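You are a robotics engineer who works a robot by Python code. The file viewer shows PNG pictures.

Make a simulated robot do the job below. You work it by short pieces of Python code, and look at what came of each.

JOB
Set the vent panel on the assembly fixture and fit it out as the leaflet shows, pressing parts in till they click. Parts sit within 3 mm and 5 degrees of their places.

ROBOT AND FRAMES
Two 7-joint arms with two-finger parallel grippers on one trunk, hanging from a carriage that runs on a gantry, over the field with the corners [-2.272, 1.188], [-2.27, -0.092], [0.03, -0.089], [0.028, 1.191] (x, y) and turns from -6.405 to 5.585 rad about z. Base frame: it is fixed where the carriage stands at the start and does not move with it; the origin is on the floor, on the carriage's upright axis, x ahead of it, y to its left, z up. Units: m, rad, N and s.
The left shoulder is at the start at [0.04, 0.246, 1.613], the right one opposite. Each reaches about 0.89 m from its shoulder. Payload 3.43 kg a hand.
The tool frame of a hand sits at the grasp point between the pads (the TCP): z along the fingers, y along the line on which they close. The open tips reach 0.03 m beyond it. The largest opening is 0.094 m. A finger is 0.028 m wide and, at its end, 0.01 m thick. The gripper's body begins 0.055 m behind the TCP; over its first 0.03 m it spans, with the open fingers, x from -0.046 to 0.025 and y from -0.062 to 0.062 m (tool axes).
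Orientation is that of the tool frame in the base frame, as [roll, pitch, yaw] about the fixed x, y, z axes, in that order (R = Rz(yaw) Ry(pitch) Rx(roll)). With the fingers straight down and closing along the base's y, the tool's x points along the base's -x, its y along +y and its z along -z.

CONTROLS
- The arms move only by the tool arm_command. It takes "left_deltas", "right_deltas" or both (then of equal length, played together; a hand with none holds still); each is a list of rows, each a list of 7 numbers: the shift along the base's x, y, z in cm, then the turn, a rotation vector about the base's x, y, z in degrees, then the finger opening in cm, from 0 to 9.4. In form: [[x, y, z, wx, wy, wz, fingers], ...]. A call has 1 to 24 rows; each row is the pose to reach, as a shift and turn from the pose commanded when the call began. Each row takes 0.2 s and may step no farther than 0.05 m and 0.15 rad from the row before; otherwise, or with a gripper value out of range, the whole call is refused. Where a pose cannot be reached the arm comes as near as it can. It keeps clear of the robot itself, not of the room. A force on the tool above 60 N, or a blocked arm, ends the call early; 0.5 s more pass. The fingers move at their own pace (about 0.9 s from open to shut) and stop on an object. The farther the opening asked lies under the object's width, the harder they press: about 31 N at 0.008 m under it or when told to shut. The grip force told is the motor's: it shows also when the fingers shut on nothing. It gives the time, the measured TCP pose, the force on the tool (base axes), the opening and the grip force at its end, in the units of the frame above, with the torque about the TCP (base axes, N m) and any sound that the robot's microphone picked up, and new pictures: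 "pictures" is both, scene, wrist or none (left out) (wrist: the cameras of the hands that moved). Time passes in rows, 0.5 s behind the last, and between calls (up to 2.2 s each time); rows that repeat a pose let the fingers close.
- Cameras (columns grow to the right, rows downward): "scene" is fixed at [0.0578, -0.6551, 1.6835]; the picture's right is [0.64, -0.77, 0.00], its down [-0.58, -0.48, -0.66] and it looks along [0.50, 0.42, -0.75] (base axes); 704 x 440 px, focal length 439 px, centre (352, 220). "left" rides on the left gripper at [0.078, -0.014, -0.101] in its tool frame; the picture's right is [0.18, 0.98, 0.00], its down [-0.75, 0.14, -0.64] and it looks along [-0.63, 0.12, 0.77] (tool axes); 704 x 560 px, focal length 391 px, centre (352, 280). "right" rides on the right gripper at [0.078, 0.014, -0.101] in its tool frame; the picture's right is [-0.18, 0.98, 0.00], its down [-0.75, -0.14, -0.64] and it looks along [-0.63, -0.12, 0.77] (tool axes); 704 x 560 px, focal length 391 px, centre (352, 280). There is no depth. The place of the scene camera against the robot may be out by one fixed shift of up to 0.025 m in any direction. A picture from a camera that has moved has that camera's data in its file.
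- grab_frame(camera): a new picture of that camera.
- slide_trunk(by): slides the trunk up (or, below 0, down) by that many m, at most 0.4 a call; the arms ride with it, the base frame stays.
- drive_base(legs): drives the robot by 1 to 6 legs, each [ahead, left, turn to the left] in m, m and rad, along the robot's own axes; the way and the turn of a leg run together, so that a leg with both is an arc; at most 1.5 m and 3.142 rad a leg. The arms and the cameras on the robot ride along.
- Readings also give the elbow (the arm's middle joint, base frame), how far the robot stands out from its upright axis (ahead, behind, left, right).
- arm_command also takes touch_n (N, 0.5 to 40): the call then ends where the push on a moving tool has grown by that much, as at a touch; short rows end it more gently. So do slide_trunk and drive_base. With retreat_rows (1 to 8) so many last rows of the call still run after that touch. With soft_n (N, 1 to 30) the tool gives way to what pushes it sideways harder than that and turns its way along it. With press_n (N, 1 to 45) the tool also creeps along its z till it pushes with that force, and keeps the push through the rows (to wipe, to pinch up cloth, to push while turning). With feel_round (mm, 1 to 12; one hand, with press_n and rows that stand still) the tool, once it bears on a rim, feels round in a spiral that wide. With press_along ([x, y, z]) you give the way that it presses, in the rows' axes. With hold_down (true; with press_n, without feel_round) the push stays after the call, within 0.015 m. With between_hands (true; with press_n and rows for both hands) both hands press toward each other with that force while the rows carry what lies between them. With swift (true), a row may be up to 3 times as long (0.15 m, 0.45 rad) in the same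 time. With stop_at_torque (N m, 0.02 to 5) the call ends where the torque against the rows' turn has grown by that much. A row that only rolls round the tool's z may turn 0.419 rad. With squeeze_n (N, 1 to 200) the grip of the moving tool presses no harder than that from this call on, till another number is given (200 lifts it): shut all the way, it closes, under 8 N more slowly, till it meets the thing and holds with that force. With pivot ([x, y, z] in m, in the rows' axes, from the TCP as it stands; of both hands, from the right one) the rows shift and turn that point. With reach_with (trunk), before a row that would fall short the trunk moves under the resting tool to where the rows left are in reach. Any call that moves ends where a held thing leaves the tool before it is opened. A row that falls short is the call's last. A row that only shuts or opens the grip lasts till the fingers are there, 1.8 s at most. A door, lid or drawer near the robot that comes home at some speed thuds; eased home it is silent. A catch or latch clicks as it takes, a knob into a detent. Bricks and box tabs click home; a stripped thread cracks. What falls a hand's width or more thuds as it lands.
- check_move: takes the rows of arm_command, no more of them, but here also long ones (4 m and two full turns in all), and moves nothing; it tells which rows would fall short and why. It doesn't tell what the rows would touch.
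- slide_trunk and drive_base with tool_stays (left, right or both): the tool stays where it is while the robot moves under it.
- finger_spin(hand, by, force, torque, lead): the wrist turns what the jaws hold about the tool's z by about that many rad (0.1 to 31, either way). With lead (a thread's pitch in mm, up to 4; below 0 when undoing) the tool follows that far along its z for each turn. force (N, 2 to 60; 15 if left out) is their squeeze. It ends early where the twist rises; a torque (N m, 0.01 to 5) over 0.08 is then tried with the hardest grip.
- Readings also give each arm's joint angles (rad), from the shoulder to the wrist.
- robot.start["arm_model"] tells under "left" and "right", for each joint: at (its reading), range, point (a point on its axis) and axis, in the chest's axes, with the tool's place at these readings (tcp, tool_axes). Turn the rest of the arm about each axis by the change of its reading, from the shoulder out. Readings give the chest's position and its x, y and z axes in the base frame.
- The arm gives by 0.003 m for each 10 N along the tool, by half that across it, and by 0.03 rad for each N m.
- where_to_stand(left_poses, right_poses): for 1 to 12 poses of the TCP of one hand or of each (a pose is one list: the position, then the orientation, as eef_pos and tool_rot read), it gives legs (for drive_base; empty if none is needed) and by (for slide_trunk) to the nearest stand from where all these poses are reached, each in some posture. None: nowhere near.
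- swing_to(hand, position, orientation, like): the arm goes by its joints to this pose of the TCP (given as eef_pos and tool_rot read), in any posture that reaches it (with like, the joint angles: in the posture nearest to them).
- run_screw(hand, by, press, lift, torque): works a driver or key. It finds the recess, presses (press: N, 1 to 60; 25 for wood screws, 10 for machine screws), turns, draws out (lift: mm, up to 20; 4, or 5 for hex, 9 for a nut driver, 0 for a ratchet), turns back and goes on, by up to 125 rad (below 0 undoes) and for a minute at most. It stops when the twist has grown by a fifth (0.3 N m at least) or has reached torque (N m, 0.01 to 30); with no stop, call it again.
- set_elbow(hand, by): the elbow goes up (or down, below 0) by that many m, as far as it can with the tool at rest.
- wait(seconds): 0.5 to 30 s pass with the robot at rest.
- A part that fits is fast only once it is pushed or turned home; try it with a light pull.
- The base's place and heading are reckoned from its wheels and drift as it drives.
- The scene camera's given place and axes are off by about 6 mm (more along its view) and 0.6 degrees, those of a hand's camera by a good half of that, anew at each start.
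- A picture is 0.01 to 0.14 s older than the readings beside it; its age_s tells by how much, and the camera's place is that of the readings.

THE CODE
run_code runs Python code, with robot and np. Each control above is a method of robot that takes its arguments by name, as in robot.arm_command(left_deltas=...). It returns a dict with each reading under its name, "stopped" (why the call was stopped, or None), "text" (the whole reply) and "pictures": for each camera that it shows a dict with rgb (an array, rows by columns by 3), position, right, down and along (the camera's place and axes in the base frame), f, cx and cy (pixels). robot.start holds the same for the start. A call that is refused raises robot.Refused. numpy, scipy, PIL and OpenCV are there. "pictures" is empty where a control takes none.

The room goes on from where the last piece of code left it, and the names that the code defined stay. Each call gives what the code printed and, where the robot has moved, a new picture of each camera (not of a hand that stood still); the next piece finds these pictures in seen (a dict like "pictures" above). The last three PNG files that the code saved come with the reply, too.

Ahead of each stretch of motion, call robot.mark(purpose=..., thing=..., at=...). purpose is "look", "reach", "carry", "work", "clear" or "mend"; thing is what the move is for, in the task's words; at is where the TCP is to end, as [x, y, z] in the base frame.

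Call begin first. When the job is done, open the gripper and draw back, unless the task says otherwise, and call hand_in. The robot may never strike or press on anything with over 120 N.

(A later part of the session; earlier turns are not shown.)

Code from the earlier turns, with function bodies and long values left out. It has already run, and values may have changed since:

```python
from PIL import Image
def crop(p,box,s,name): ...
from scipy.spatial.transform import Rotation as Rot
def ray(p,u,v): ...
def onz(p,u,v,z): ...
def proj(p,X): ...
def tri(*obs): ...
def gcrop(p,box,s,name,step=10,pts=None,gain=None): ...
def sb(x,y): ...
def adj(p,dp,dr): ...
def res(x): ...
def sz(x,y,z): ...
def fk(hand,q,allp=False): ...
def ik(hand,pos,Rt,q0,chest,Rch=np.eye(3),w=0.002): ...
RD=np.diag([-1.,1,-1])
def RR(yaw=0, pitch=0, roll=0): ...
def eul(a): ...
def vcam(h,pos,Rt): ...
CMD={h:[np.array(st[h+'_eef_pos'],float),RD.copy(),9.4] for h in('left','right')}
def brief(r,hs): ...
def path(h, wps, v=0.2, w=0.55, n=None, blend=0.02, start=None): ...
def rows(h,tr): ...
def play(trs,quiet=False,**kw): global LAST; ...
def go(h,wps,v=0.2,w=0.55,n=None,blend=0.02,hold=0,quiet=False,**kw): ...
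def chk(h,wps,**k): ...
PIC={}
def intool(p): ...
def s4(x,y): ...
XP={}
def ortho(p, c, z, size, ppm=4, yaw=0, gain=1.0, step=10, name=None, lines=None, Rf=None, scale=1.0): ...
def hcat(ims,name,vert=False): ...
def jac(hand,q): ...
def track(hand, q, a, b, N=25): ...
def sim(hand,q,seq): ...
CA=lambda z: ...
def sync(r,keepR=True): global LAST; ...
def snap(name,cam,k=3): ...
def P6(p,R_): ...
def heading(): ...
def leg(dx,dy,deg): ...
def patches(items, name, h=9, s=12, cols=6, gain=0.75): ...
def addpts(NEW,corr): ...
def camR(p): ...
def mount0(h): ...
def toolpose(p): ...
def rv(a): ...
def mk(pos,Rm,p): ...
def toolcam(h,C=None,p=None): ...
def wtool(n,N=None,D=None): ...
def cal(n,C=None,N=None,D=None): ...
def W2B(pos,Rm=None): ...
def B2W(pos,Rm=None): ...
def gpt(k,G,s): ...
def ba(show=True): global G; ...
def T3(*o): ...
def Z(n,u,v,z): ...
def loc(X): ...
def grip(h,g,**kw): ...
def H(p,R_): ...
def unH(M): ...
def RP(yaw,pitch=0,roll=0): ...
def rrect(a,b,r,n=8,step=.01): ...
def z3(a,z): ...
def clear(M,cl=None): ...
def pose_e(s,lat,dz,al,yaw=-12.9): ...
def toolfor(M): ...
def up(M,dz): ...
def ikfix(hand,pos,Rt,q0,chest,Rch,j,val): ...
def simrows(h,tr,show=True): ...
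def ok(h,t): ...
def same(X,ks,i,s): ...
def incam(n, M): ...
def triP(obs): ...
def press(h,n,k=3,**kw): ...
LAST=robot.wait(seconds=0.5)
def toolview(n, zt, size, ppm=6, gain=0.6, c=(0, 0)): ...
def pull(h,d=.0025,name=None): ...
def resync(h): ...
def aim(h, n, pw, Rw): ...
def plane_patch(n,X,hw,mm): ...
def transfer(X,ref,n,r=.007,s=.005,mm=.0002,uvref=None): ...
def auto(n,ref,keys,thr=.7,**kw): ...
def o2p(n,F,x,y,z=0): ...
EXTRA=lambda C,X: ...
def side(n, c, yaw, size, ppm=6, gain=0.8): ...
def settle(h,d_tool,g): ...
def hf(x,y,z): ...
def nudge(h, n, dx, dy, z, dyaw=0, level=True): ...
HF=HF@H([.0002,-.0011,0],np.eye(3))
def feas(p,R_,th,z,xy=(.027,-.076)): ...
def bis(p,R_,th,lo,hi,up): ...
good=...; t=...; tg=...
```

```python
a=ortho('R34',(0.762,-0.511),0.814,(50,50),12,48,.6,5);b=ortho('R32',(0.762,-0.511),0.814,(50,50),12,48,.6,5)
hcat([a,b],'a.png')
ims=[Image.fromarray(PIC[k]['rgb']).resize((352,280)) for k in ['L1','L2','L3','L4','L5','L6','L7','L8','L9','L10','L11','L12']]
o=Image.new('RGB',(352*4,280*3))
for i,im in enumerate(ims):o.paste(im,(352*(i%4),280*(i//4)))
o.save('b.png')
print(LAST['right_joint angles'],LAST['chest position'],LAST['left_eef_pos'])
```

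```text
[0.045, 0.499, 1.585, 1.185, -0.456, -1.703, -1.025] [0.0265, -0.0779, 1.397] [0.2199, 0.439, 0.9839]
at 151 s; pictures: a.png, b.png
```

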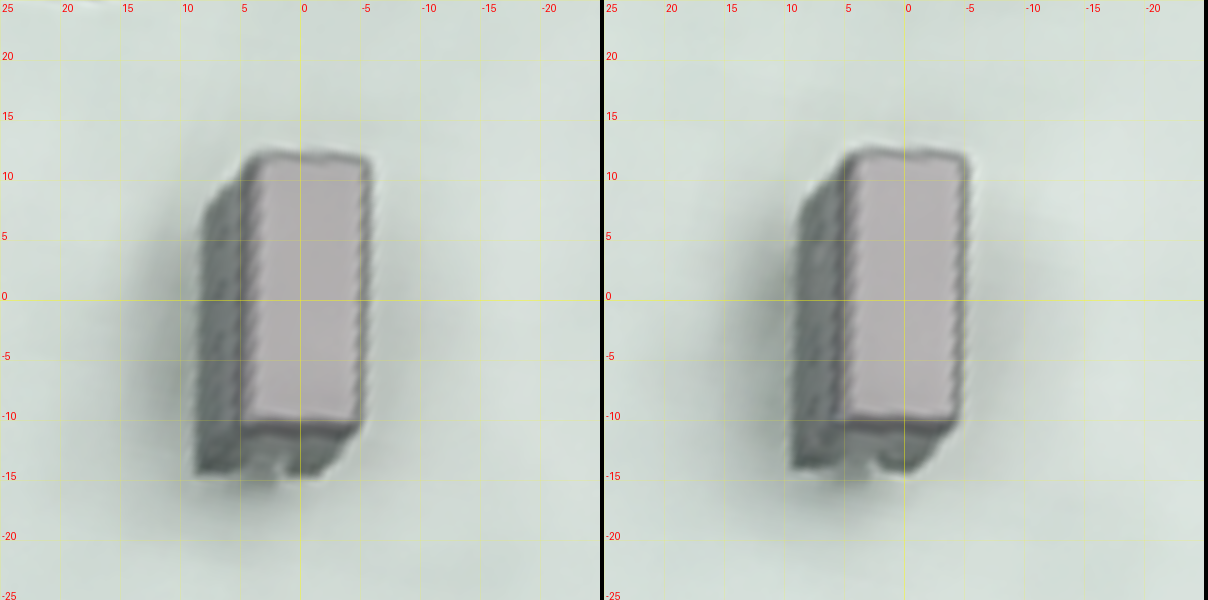

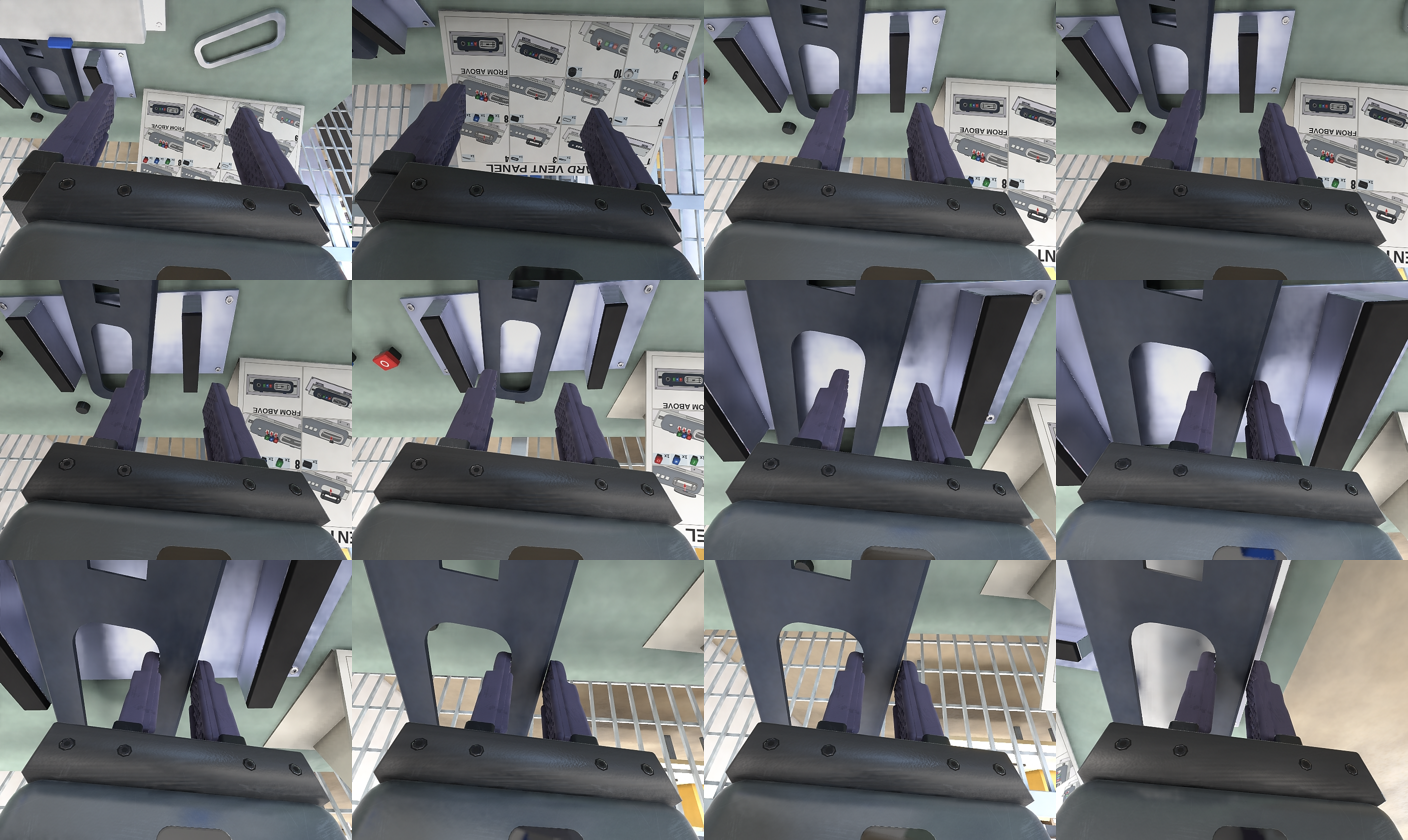

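```python
im=Image.fromarray((255*(PIC['L2']['rgb']/255.)**.7).astype(np.uint8)).crop((170,20,700,330)).rotate(180).resize((1590,930),Image.LANCZOS);im.save('a.png')
im=Image.fromarray((255*(PIC['L4']['rgb']/255.)**.7).astype(np.uint8)).crop((480,160,704,420)).rotate(180).resize((224*5,260*5),Image.LANCZOS);im.save('b.png')
```

```text
at 151 s; pictures: a.png, b.png
```

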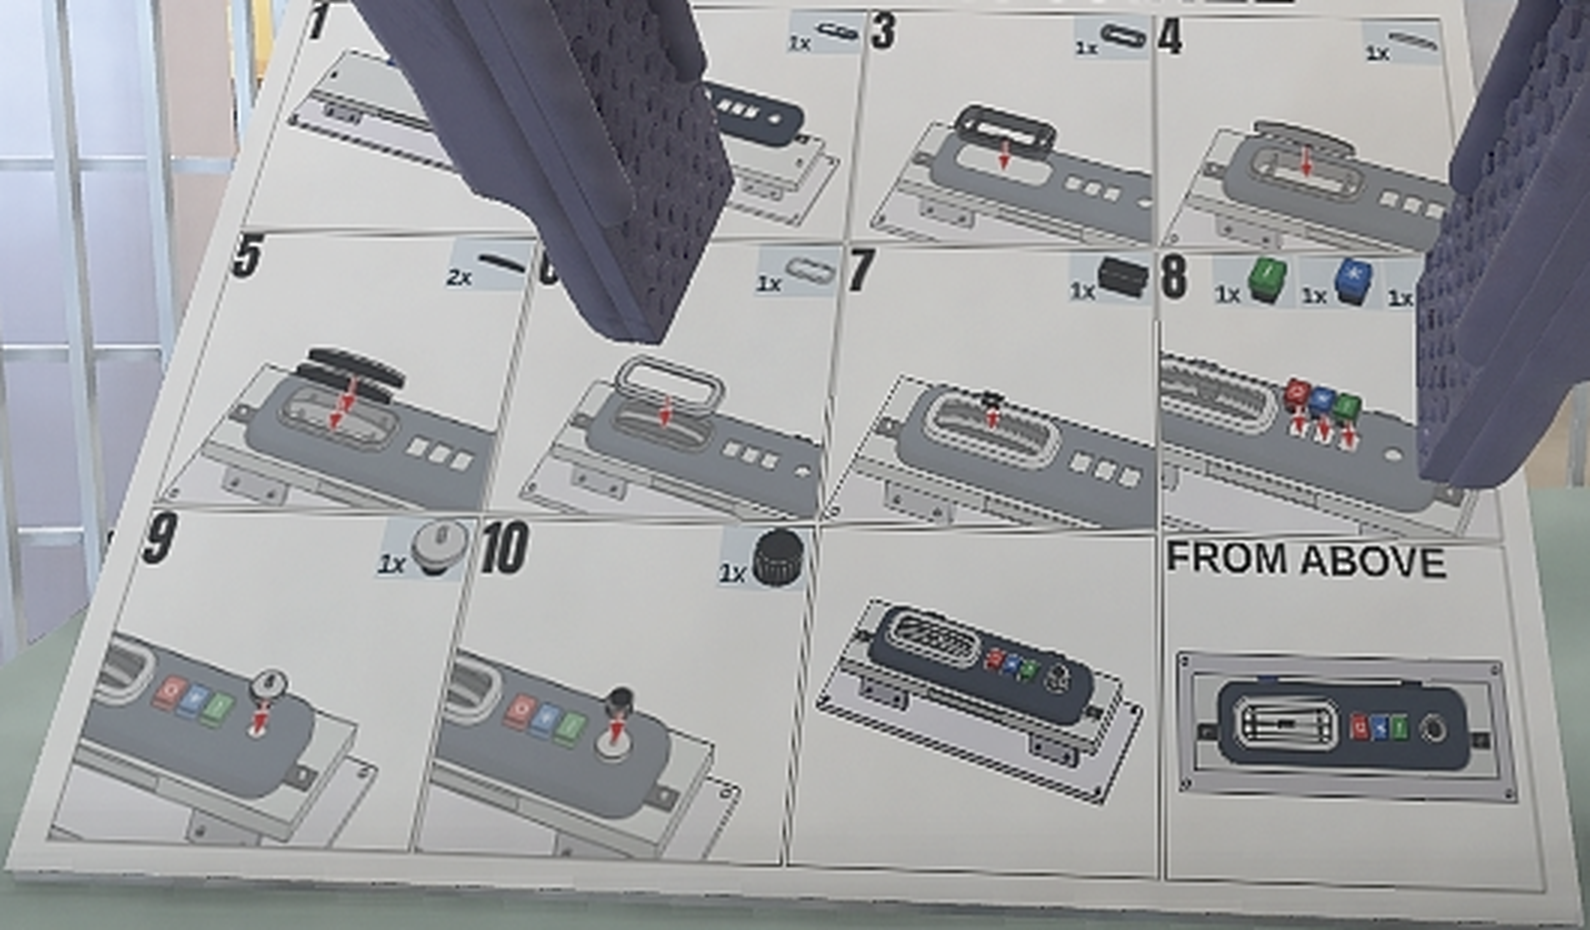

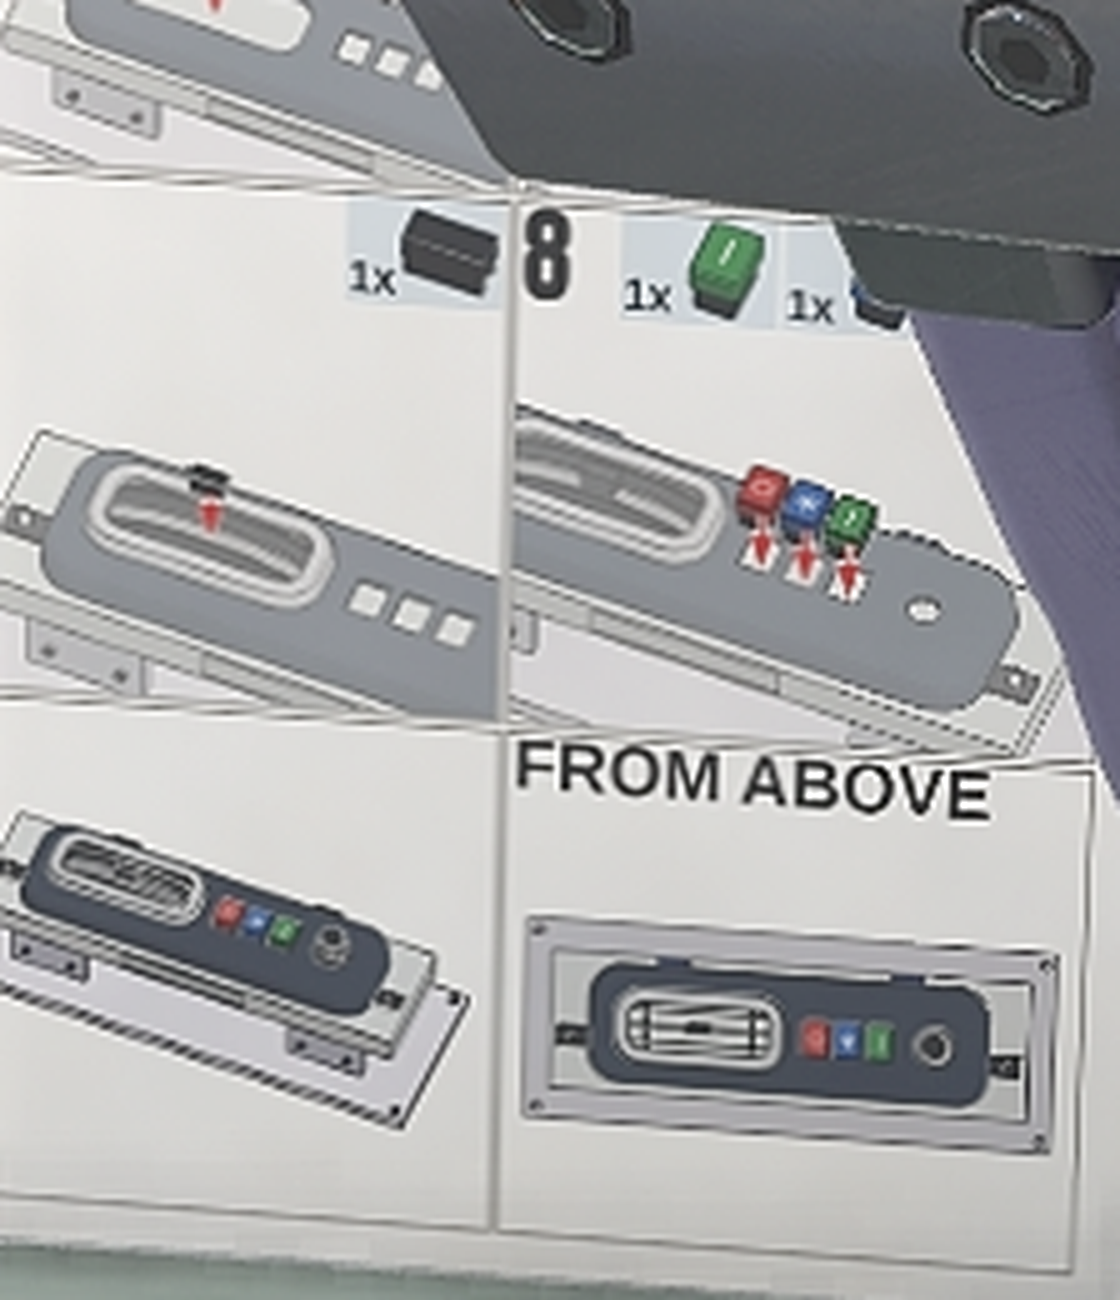

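```python
h='right'
SL=np.array([0.7625,-0.5104,0.837])
robot.mark(purpose='reach',thing='slider tab',at=W2B(SL).tolist())
p_,R_=aim(h,'R34',[SL[0],SL[1],0.903],RR(47.3))
t=path(h,[(p_,R_,2.6)],v=.15)
if ok(h,t):
    play({h:t})
    r=robot.slide_trunk(by=-0.05);sync(r)
    snap('R35',h);tw,Rw=wtool('R35');print(tw,Rot.from_matrix(Rw@RD.T).as_euler('xyz',degrees=True))
    hcat([toolview('R35',tw[2]-0.814,(60,60),10),toolview('R35',0.03,(60,60),10)],'a.png')
```

```text
t 152.3 stopped: None
  right pos [0.7612, -0.5095, 0.9028] rot [-3.141, 0.0, -2.31] F [-0.5, 0.6, 0.2] T [0.0, 0.0, 0.01] w 0.027 gf 0.0 
   q [-0.007, 0.754, 1.51, 0.688, -0.354, -1.431, -1.059] elbow [0.4566, -0.3401, 1.1746] cmd [ 0.762  -0.509   0.9028]
   right joints allow a turn about the tool's z of : [5.236, -2.443]
t 153.5 stopped: None
  left pos [0.2191, 0.4398, 0.9351] rot [3.141, 0.0, -0.649] F [0.4, -0.4, 0.1] T [-0.01, -0.01, -0.02] w 0.0879 gf 0.0 
   q [0.363, -0.155, -0.019, 1.503, -0.435, -1.904, 2.033] elbow [-0.0221, 0.1881, 1.0446] cmd [0.2191 0.4398 0.9351]
  right pos [0.7613, -0.5077, 0.8526] rot [-3.141, 0.0, -2.31] F [0.0, 0.1, 0.0] T [-0.03, -0.03, 0.0] w 0.027 gf 0.1 
   q [-0.005, 0.75, 1.51, 0.693, -0.356, -1.435, -1.058] elbow [0.4538, -0.3359, 1.1203] cmd [ 0.7613 -0.5077  0.8526]
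chest [0.0262, -0.0769, 1.3485] [0.0239, -0.0767, 0.943]
[ 0.7621 -0.5088  0.8528] [-0.1528 -0.0695 47.6655]
at 153 s; pictures: scene, right, left, a.png
```

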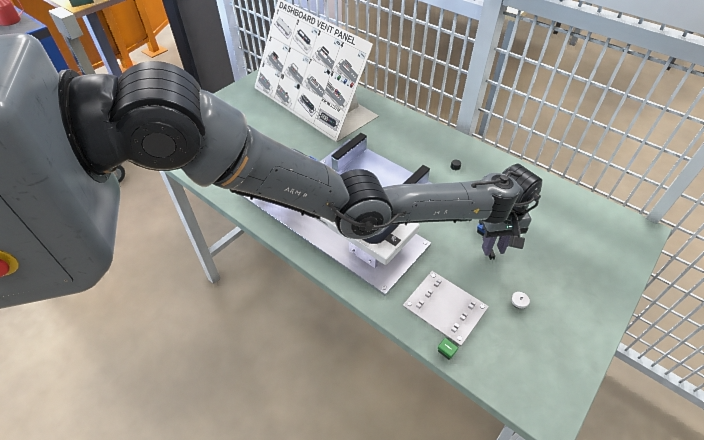

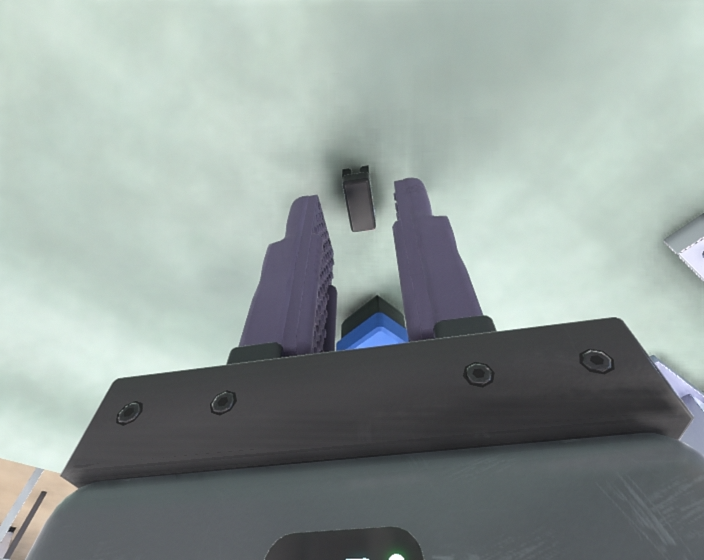

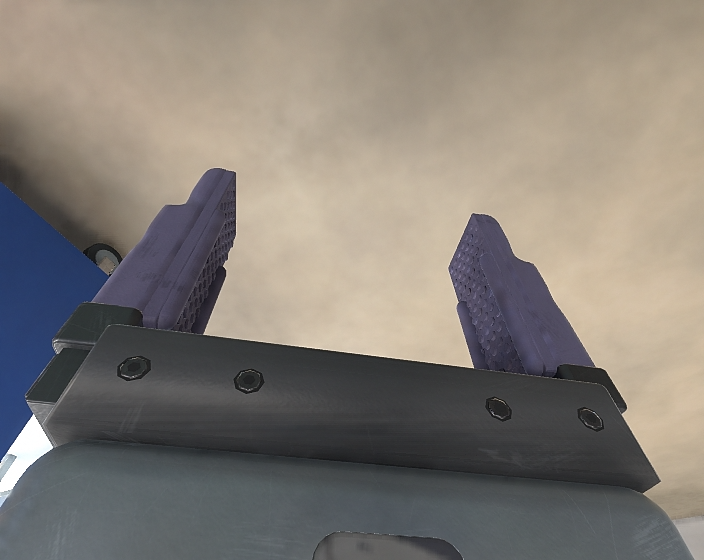

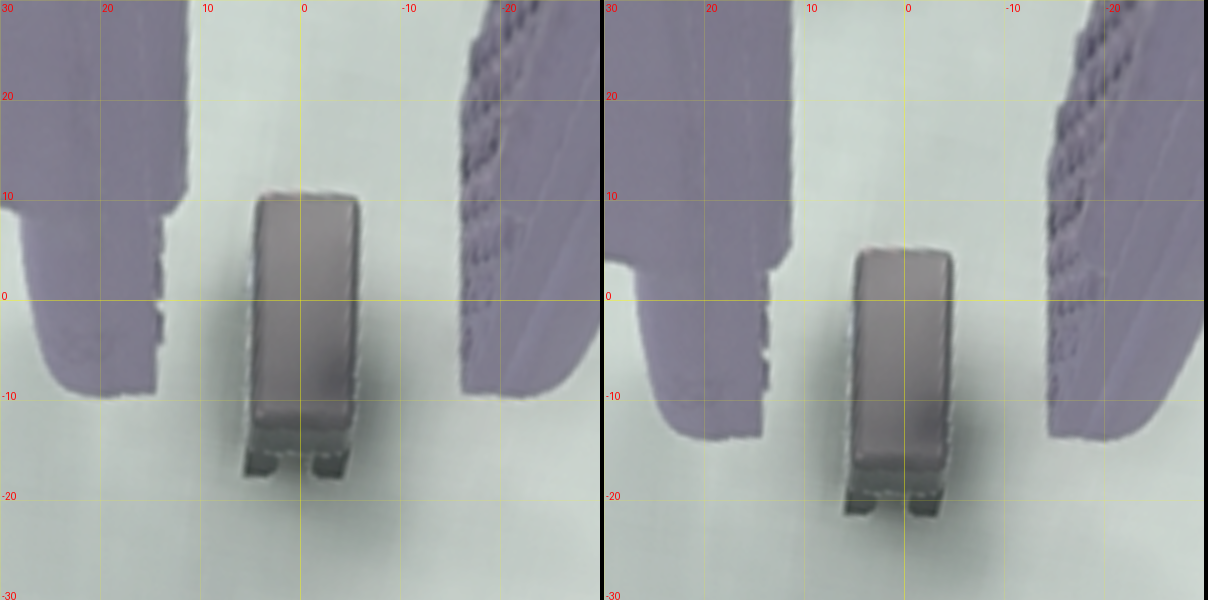

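```python
tw,Rw=wtool('R35')
ims=[]
for dx in (-12.2,):
    c=tw+Rw@RD@np.array([dx,-.5,0])/1000;c[2]=0.807
    ims.append(side('R35',c,47+90,(30,24),25,.5))
c2=c.copy()
ims.append(side('R34',c2,47+90,(30,24),25,.5))
hcat(ims,'a.png')
gcrop(PIC['R35'],(330,155,390,240),12,'b.png',gain=.55)
```

```text
at 153 s; pictures: a.png, b.png
```

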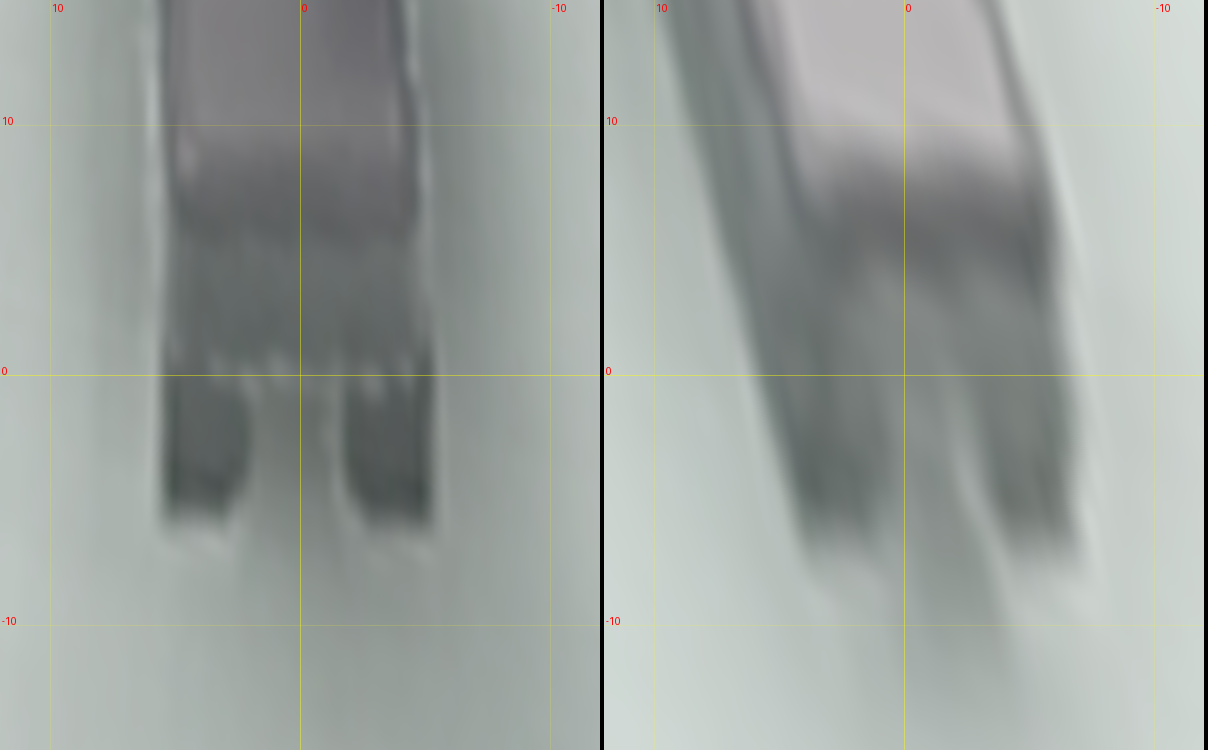

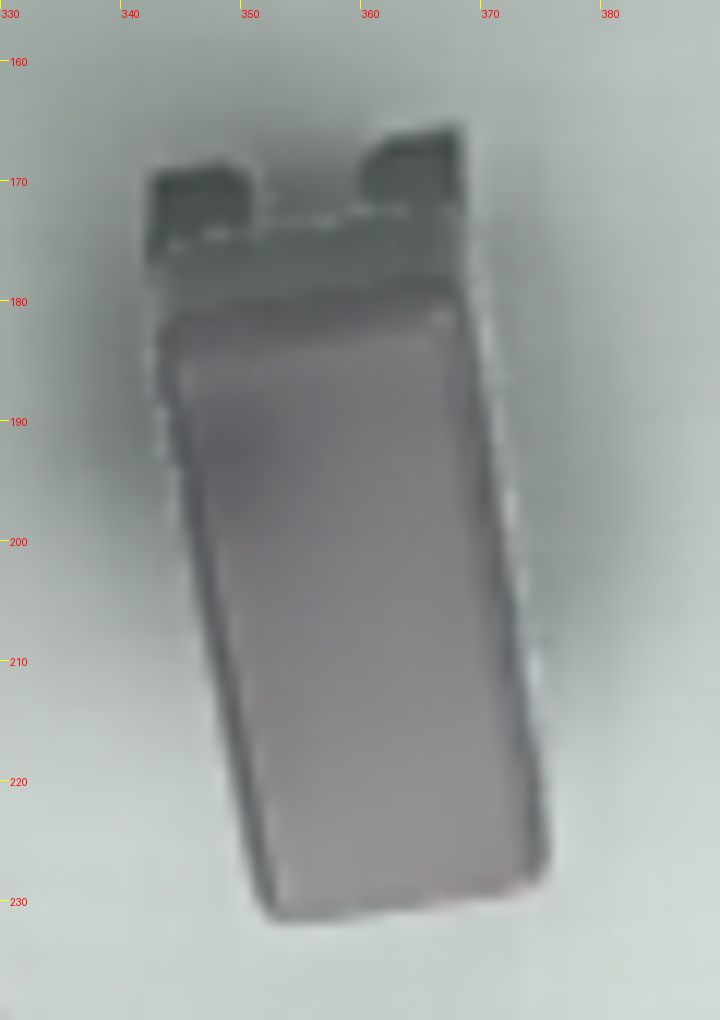

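```python
p_,R_=nudge(h,'R35',-0.8,-0.5,0.8368,-0.8)
t=path(h,[(p_,R_,2.6)],v=.06)
if ok(h,t):
    play({h:t+[(p_,R_,0.0)]})
    snap('R36',h);tw,Rw=wtool('R36');print(tw,Rot.from_matrix(Rw@RD.T).as_euler('xyz',degrees=True))
    hcat([toolview('R36',tw[2]-0.814,(60,60),10),toolview('R36',tw[2]-.8,(60,60),10)],'a.png')
```

```text
t 155.0 stopped: None
  right pos [0.7599, -0.509, 0.8368] rot [3.141, 0.001, -2.327] F [-0.2, 0.6, 0.1] T [-0.02, 0.01, 0.03] w 0.0099 gf 31.1 
   q [-0.009, 0.775, 1.492, 0.607, -0.326, -1.37, -1.063] elbow [0.4613, -0.3399, 1.1256] cmd [ 0.7611 -0.5086  0.8366]
   right joints allow a turn about the tool's z of : [5.061, -2.269]
[ 0.7606 -0.5101  0.837 ] [-0.0501 -0.0661 46.5866]
at 155 s; pictures: scene, right, a.png
```

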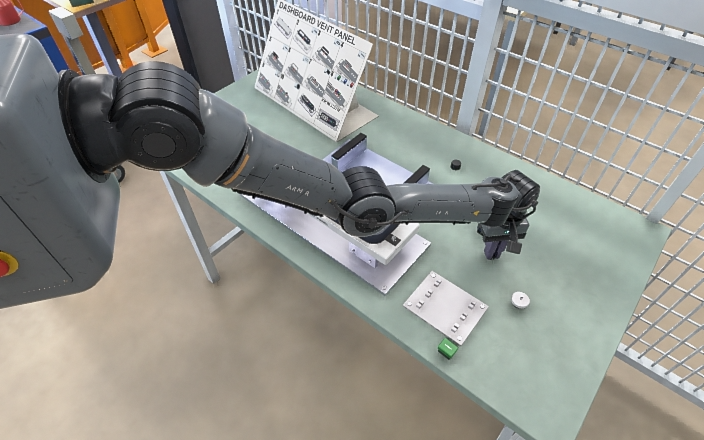

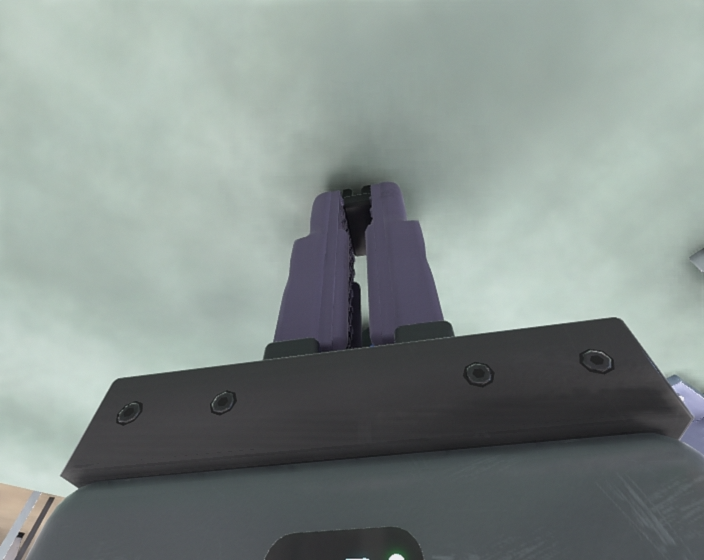

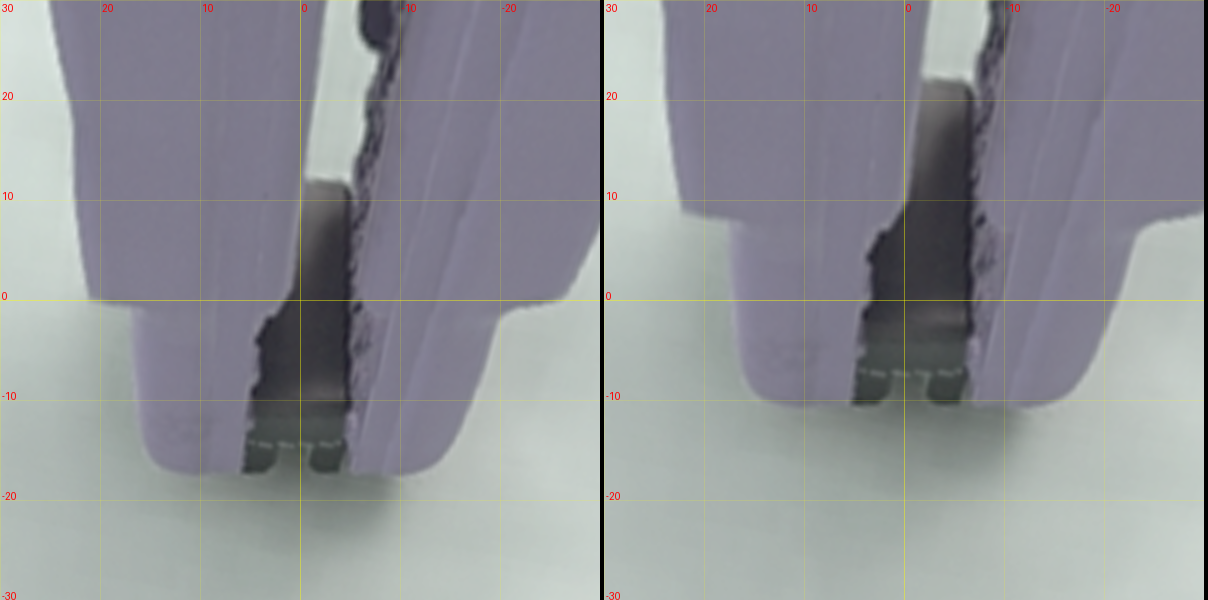

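```python
tg=hf(-1.5,0.3,0);print(tg,HF)
tgt=np.array([tg[0],tg[1],0.9636])
robot.mark(purpose='carry',thing='slider tab',at=W2B(tgt).tolist())
r=robot.slide_trunk(by=0.06);sync(r)
p_,R_=aim(h,'R36',[tgt[0],tgt[1],0.977],RR(90))
t=path(h,[([.715,-.38,.985],RR(60)),(p_+[0.005,-0.02,.014],R_),(p_,R_)],v=.2,blend=.02)
if ok(h,t):
    play({h:t})
    snap('R37',h);tw,Rw=wtool('R37');print(tw,Rot.from_matrix(Rw@RD.T).as_euler('xyz',degrees=True))
    hcat([toolview('R37',tw[2]-0.9326,(150,80),7),toolview('R37',.037,(150,80),7)],'a.png')
```

```text
[ 0.5996 -0.046   0.    ] [[-0.0005 -1.      0.      0.5999]
 [ 1.     -0.0005  0.     -0.0445]
 [ 0.      0.      1.      0.9182]
 [ 0.      0.      0.      1.    ]]
t 156.3 stopped: None
  left pos [0.2191, 0.4393, 0.9948] rot [3.141, 0.002, -0.649] F [-0.9, 1.0, 0.5] T [-0.02, 0.03, 0.03] w 0.0879 gf 0.1 
   q [0.363, -0.155, -0.019, 1.501, -0.438, -1.902, 2.037] elbow [-0.0221, 0.188, 1.1065] cmd [0.2191 0.4393 0.9948]
  right pos [0.7601, -0.5104, 0.8975] rot [3.139, -0.001, -2.327] F [-0.6, 0.1, 0.3] T [0.0, -0.03, -0.01] w 0.0099 gf 31.6 
   q [-0.009, 0.78, 1.491, 0.595, -0.325, -1.367, -1.061] elbow [0.4602, -0.341, 1.1889] cmd [ 0.7601 -0.5104  0.8975]
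chest [0.0254, -0.0771, 1.4075] [0.0238, -0.0767, 0.943]
t 159.7 stopped: None
  right pos [0.5994, -0.0436, 0.977] rot [3.134, -0.004, -1.572] F [-0.3, -0.2, -0.3] T [-0.04, 0.0, 0.01] w 0.0099 gf 31.2 
   q [0.168, -0.162, 0.843, 1.904, -0.632, -1.976, -0.859] elbow [0.2694, -0.1094, 1.0777] cmd [ 0.6004 -0.0445  0.9765]
   right joints allow a turn about the tool's z of : [0.175, -2.269]
[ 0.5997 -0.0447  0.9769] [ 0.3018  0.1636 89.8885]
at 160 s; pictures: scene, right, left, a.png
```

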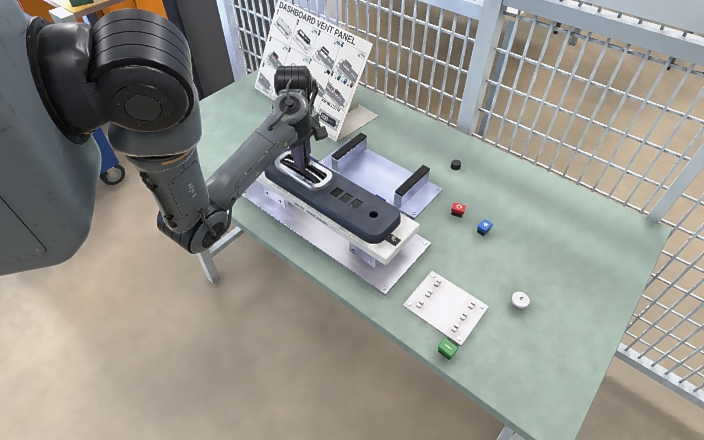

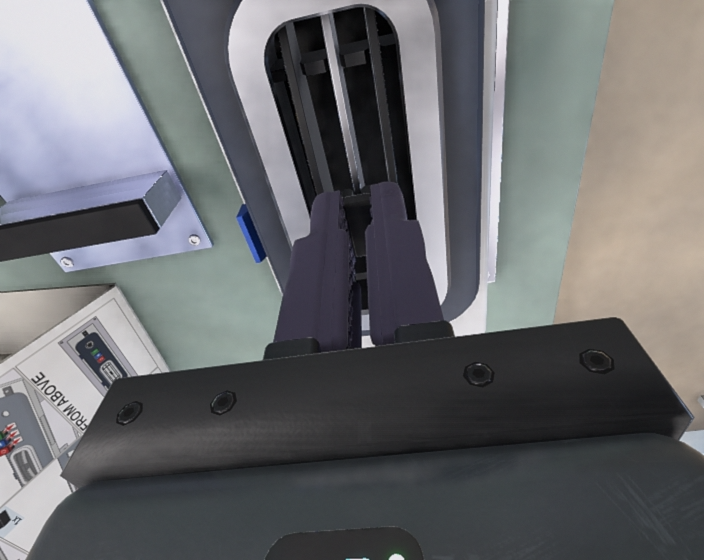

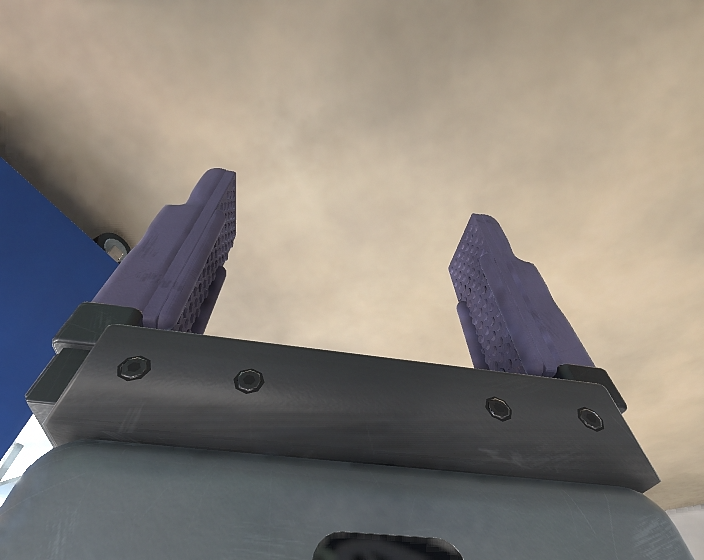

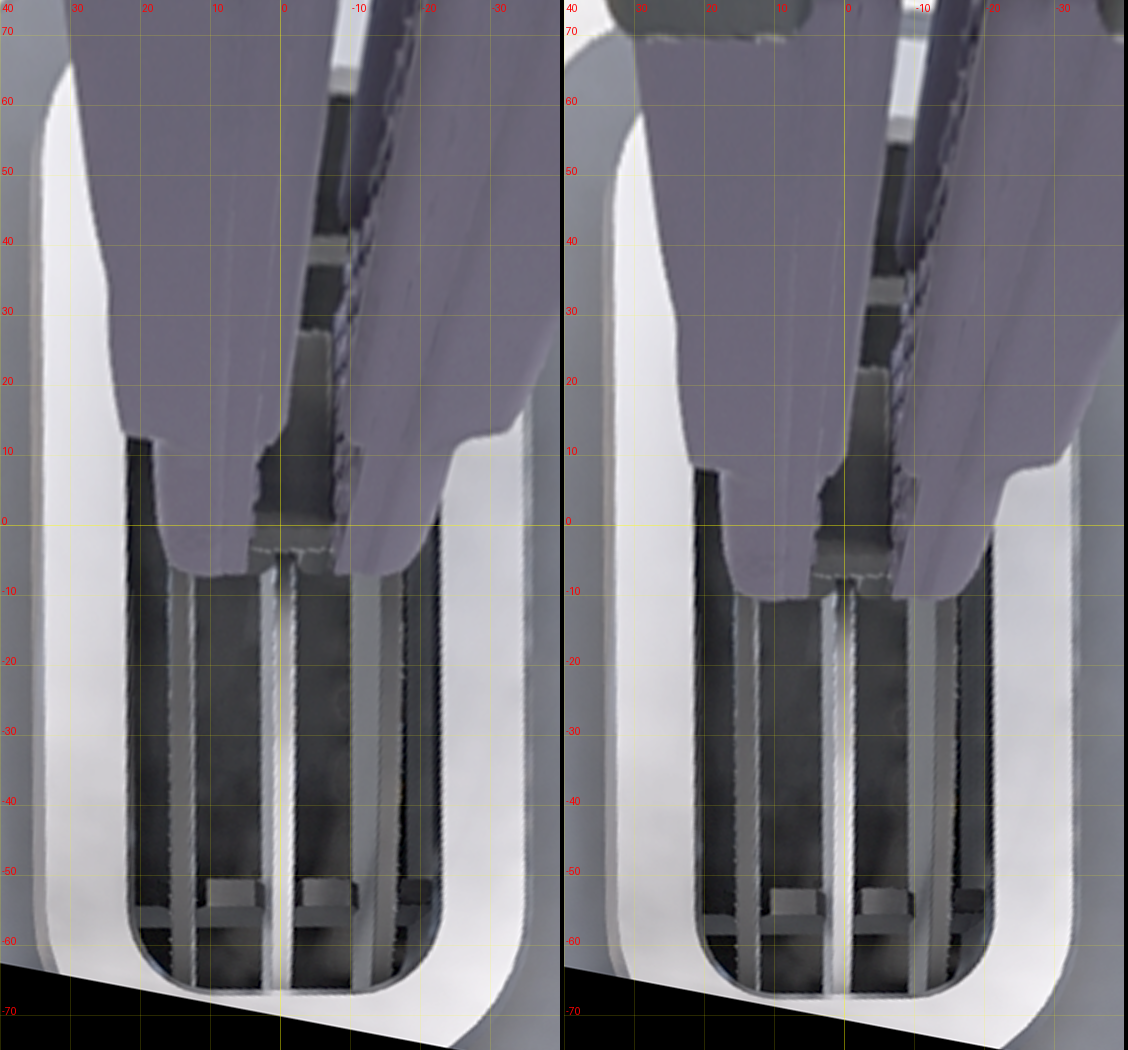

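```python
hcat([toolview('R37',tw[2]-0.930,(160,50),7),toolview('R37',tw[2]-0.9182,(160,50),7),toolview('R37',tw[2]-0.9326,(40,30),20,c=(-.015,0))],'a.png')
```

```text
at 160 s; pictures: a.png
```

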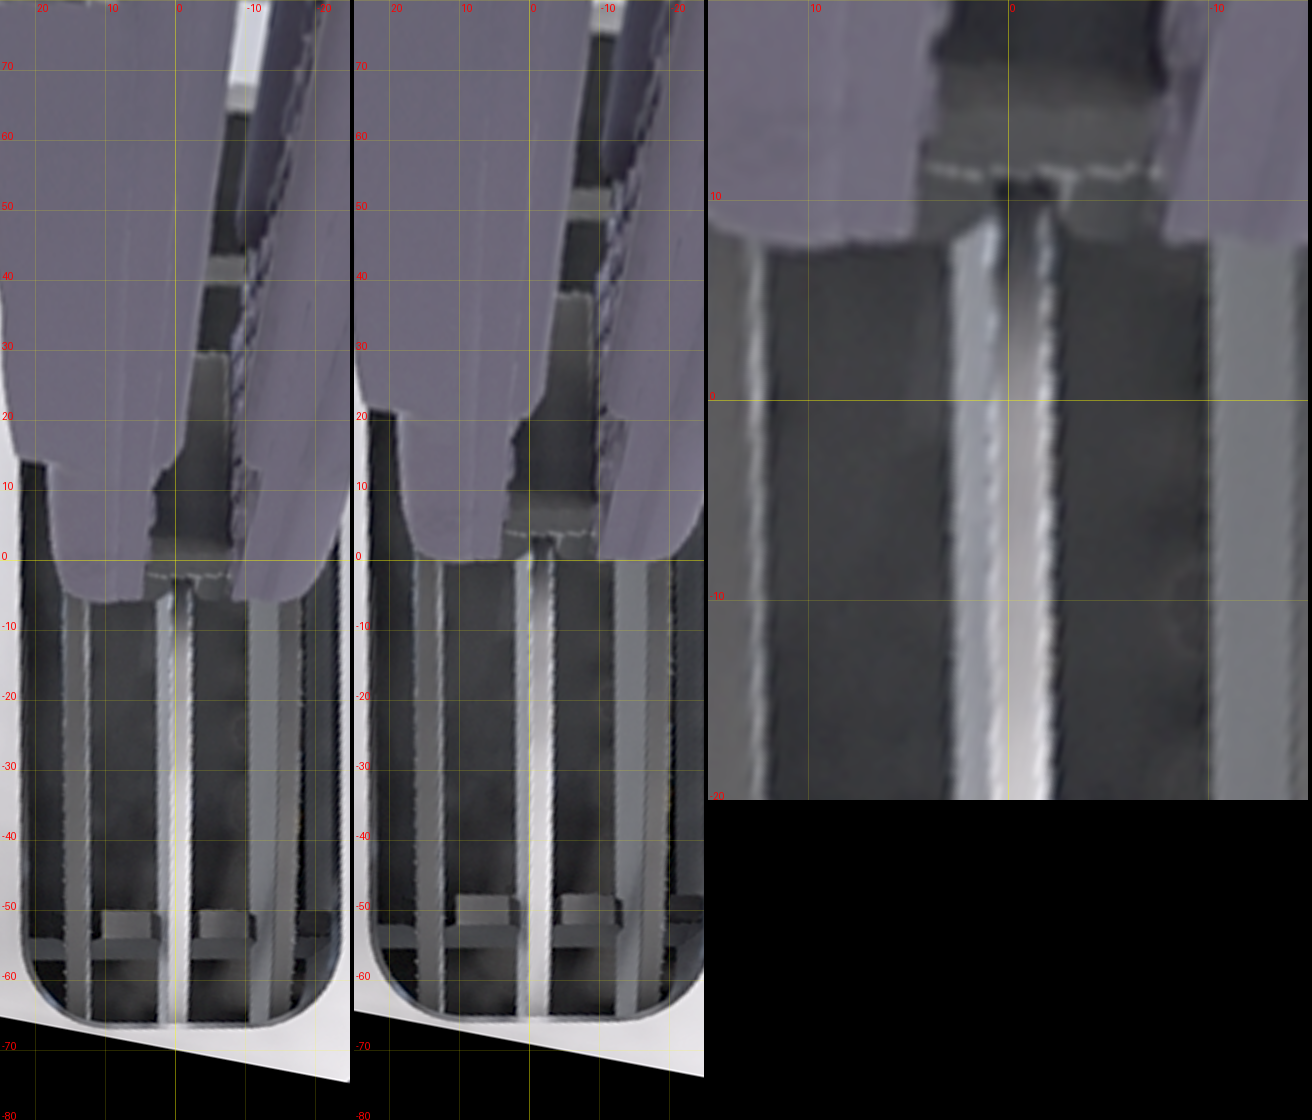

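```python
p_,R_=nudge(h,'R37',-1.1,-0.3,0.9605,0)
t=path(h,[(p_,R_)],v=.02)
if ok(h,t):
    r=play({h:t},touch_n=5)
    snap('R38',h);tw,Rw=wtool('R38');print(tw,Rot.from_matrix(Rw@RD.T).as_euler('xyz',degrees=True))
    hcat([toolview('R38',tw[2]-0.9182,(160,50),7),toolview('R38',tw[2]-0.9326,(40,30),20,c=(-.015,0))],'a.png')
```

```text
t 161.2 stopped: stopped in row 5 (right hand): the force on the tool changed by as much as was asked; the commanded pose now lies on the row's line, as far along as the tool got
  right pos [0.6009, -0.0462, 0.9662] rot [3.132, 0.0, -1.573] F [-1.9, -1.1, 0.3] T [-0.01, 0.09, 0.0] w 0.0099 gf 30.7 
   q [0.157, -0.155, 0.845, 1.881, -0.632, -1.946, -0.857] elbow [0.267, -0.1132, 1.076] cmd [ 0.6009 -0.0462  0.9662]
   right joints allow a turn about the tool's z of : [0.175, -2.269]
   heard : snap
   stopped in row 5 (right hand) : the force on the tool changed by as much as was asked; the commanded pose now lies on the row's line, as far along as the tool got
[ 0.6012 -0.0471  0.9662] [ 0.4325 -0.022  89.8468]
at 161 s; pictures: scene, right, a.png
```

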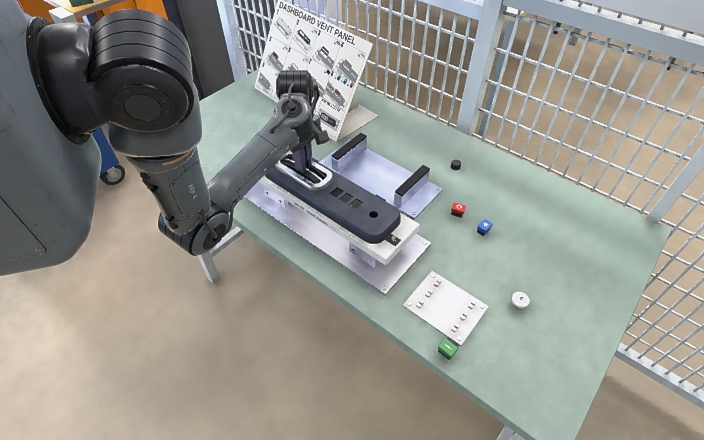

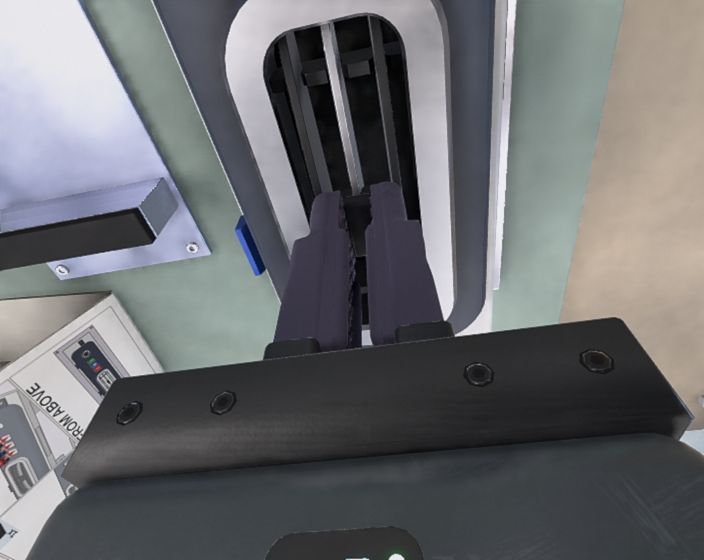

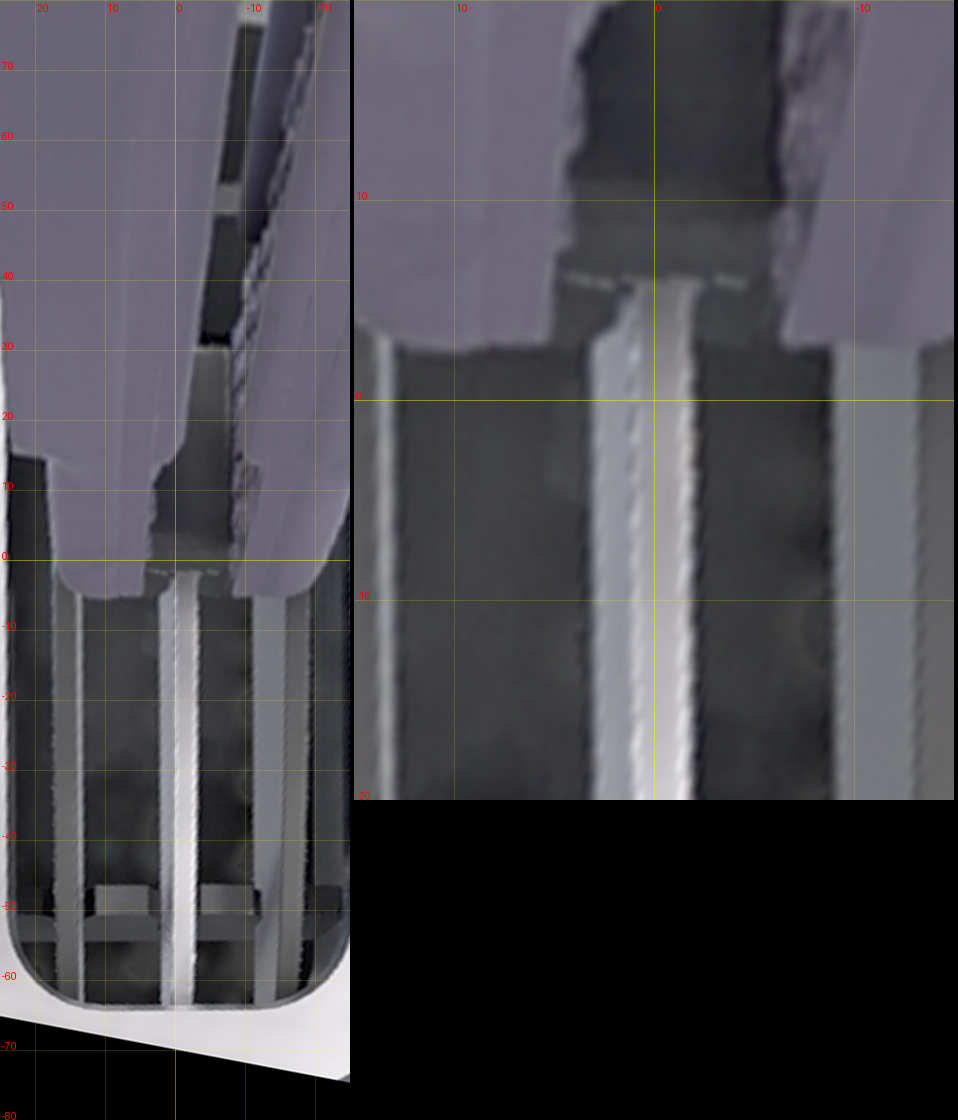

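```python
robot.mark(purpose='work',thing='slider tab',at=W2B(tgt).tolist())
p0=CMD[h][0]+[-.0004,0.0003,0]
r=play({h:[(p0,CMD[h][1],0.)]*3},press_n=14)
snap('R39',h);tw,Rw=wtool('R39');print(tw,Rot.from_matrix(Rw@RD.T).as_euler('xyz',degrees=True))
hcat([toolview('R39',tw[2]-0.9182,(160,50),7),toolview('R39',tw[2]-0.9326,(40,40),15,c=(-.015,0)),toolview('R38',wtool('R38')[0][2]-0.9326,(40,40),15,c=(-.015,0))],'a.png')
```

```text
t 162.1 stopped: None
  right pos [0.6008, -0.0457, 0.967] rot [3.132, -0.002, -1.573] F [-4.9, -2.2, 16.5] T [-0.03, 0.23, 0.03] w 0.0099 gf 31.2 
   q [0.155, -0.154, 0.841, 1.878, -0.632, -1.944, -0.852] elbow [0.2672, -0.1137, 1.0776] cmd [ 0.6008 -0.0457  0.967 ]
   left_mean force : [0.12, -0.12, -0.4]
   right_mean force : [-5.16, -1.59, 16.4]
   right joints allow a turn about the tool's z of : [0.175, -2.269]
[ 0.6012 -0.0464  0.9666] [ 0.4127  0.0237 89.8489]
at 162 s; pictures: scene, a.png
```

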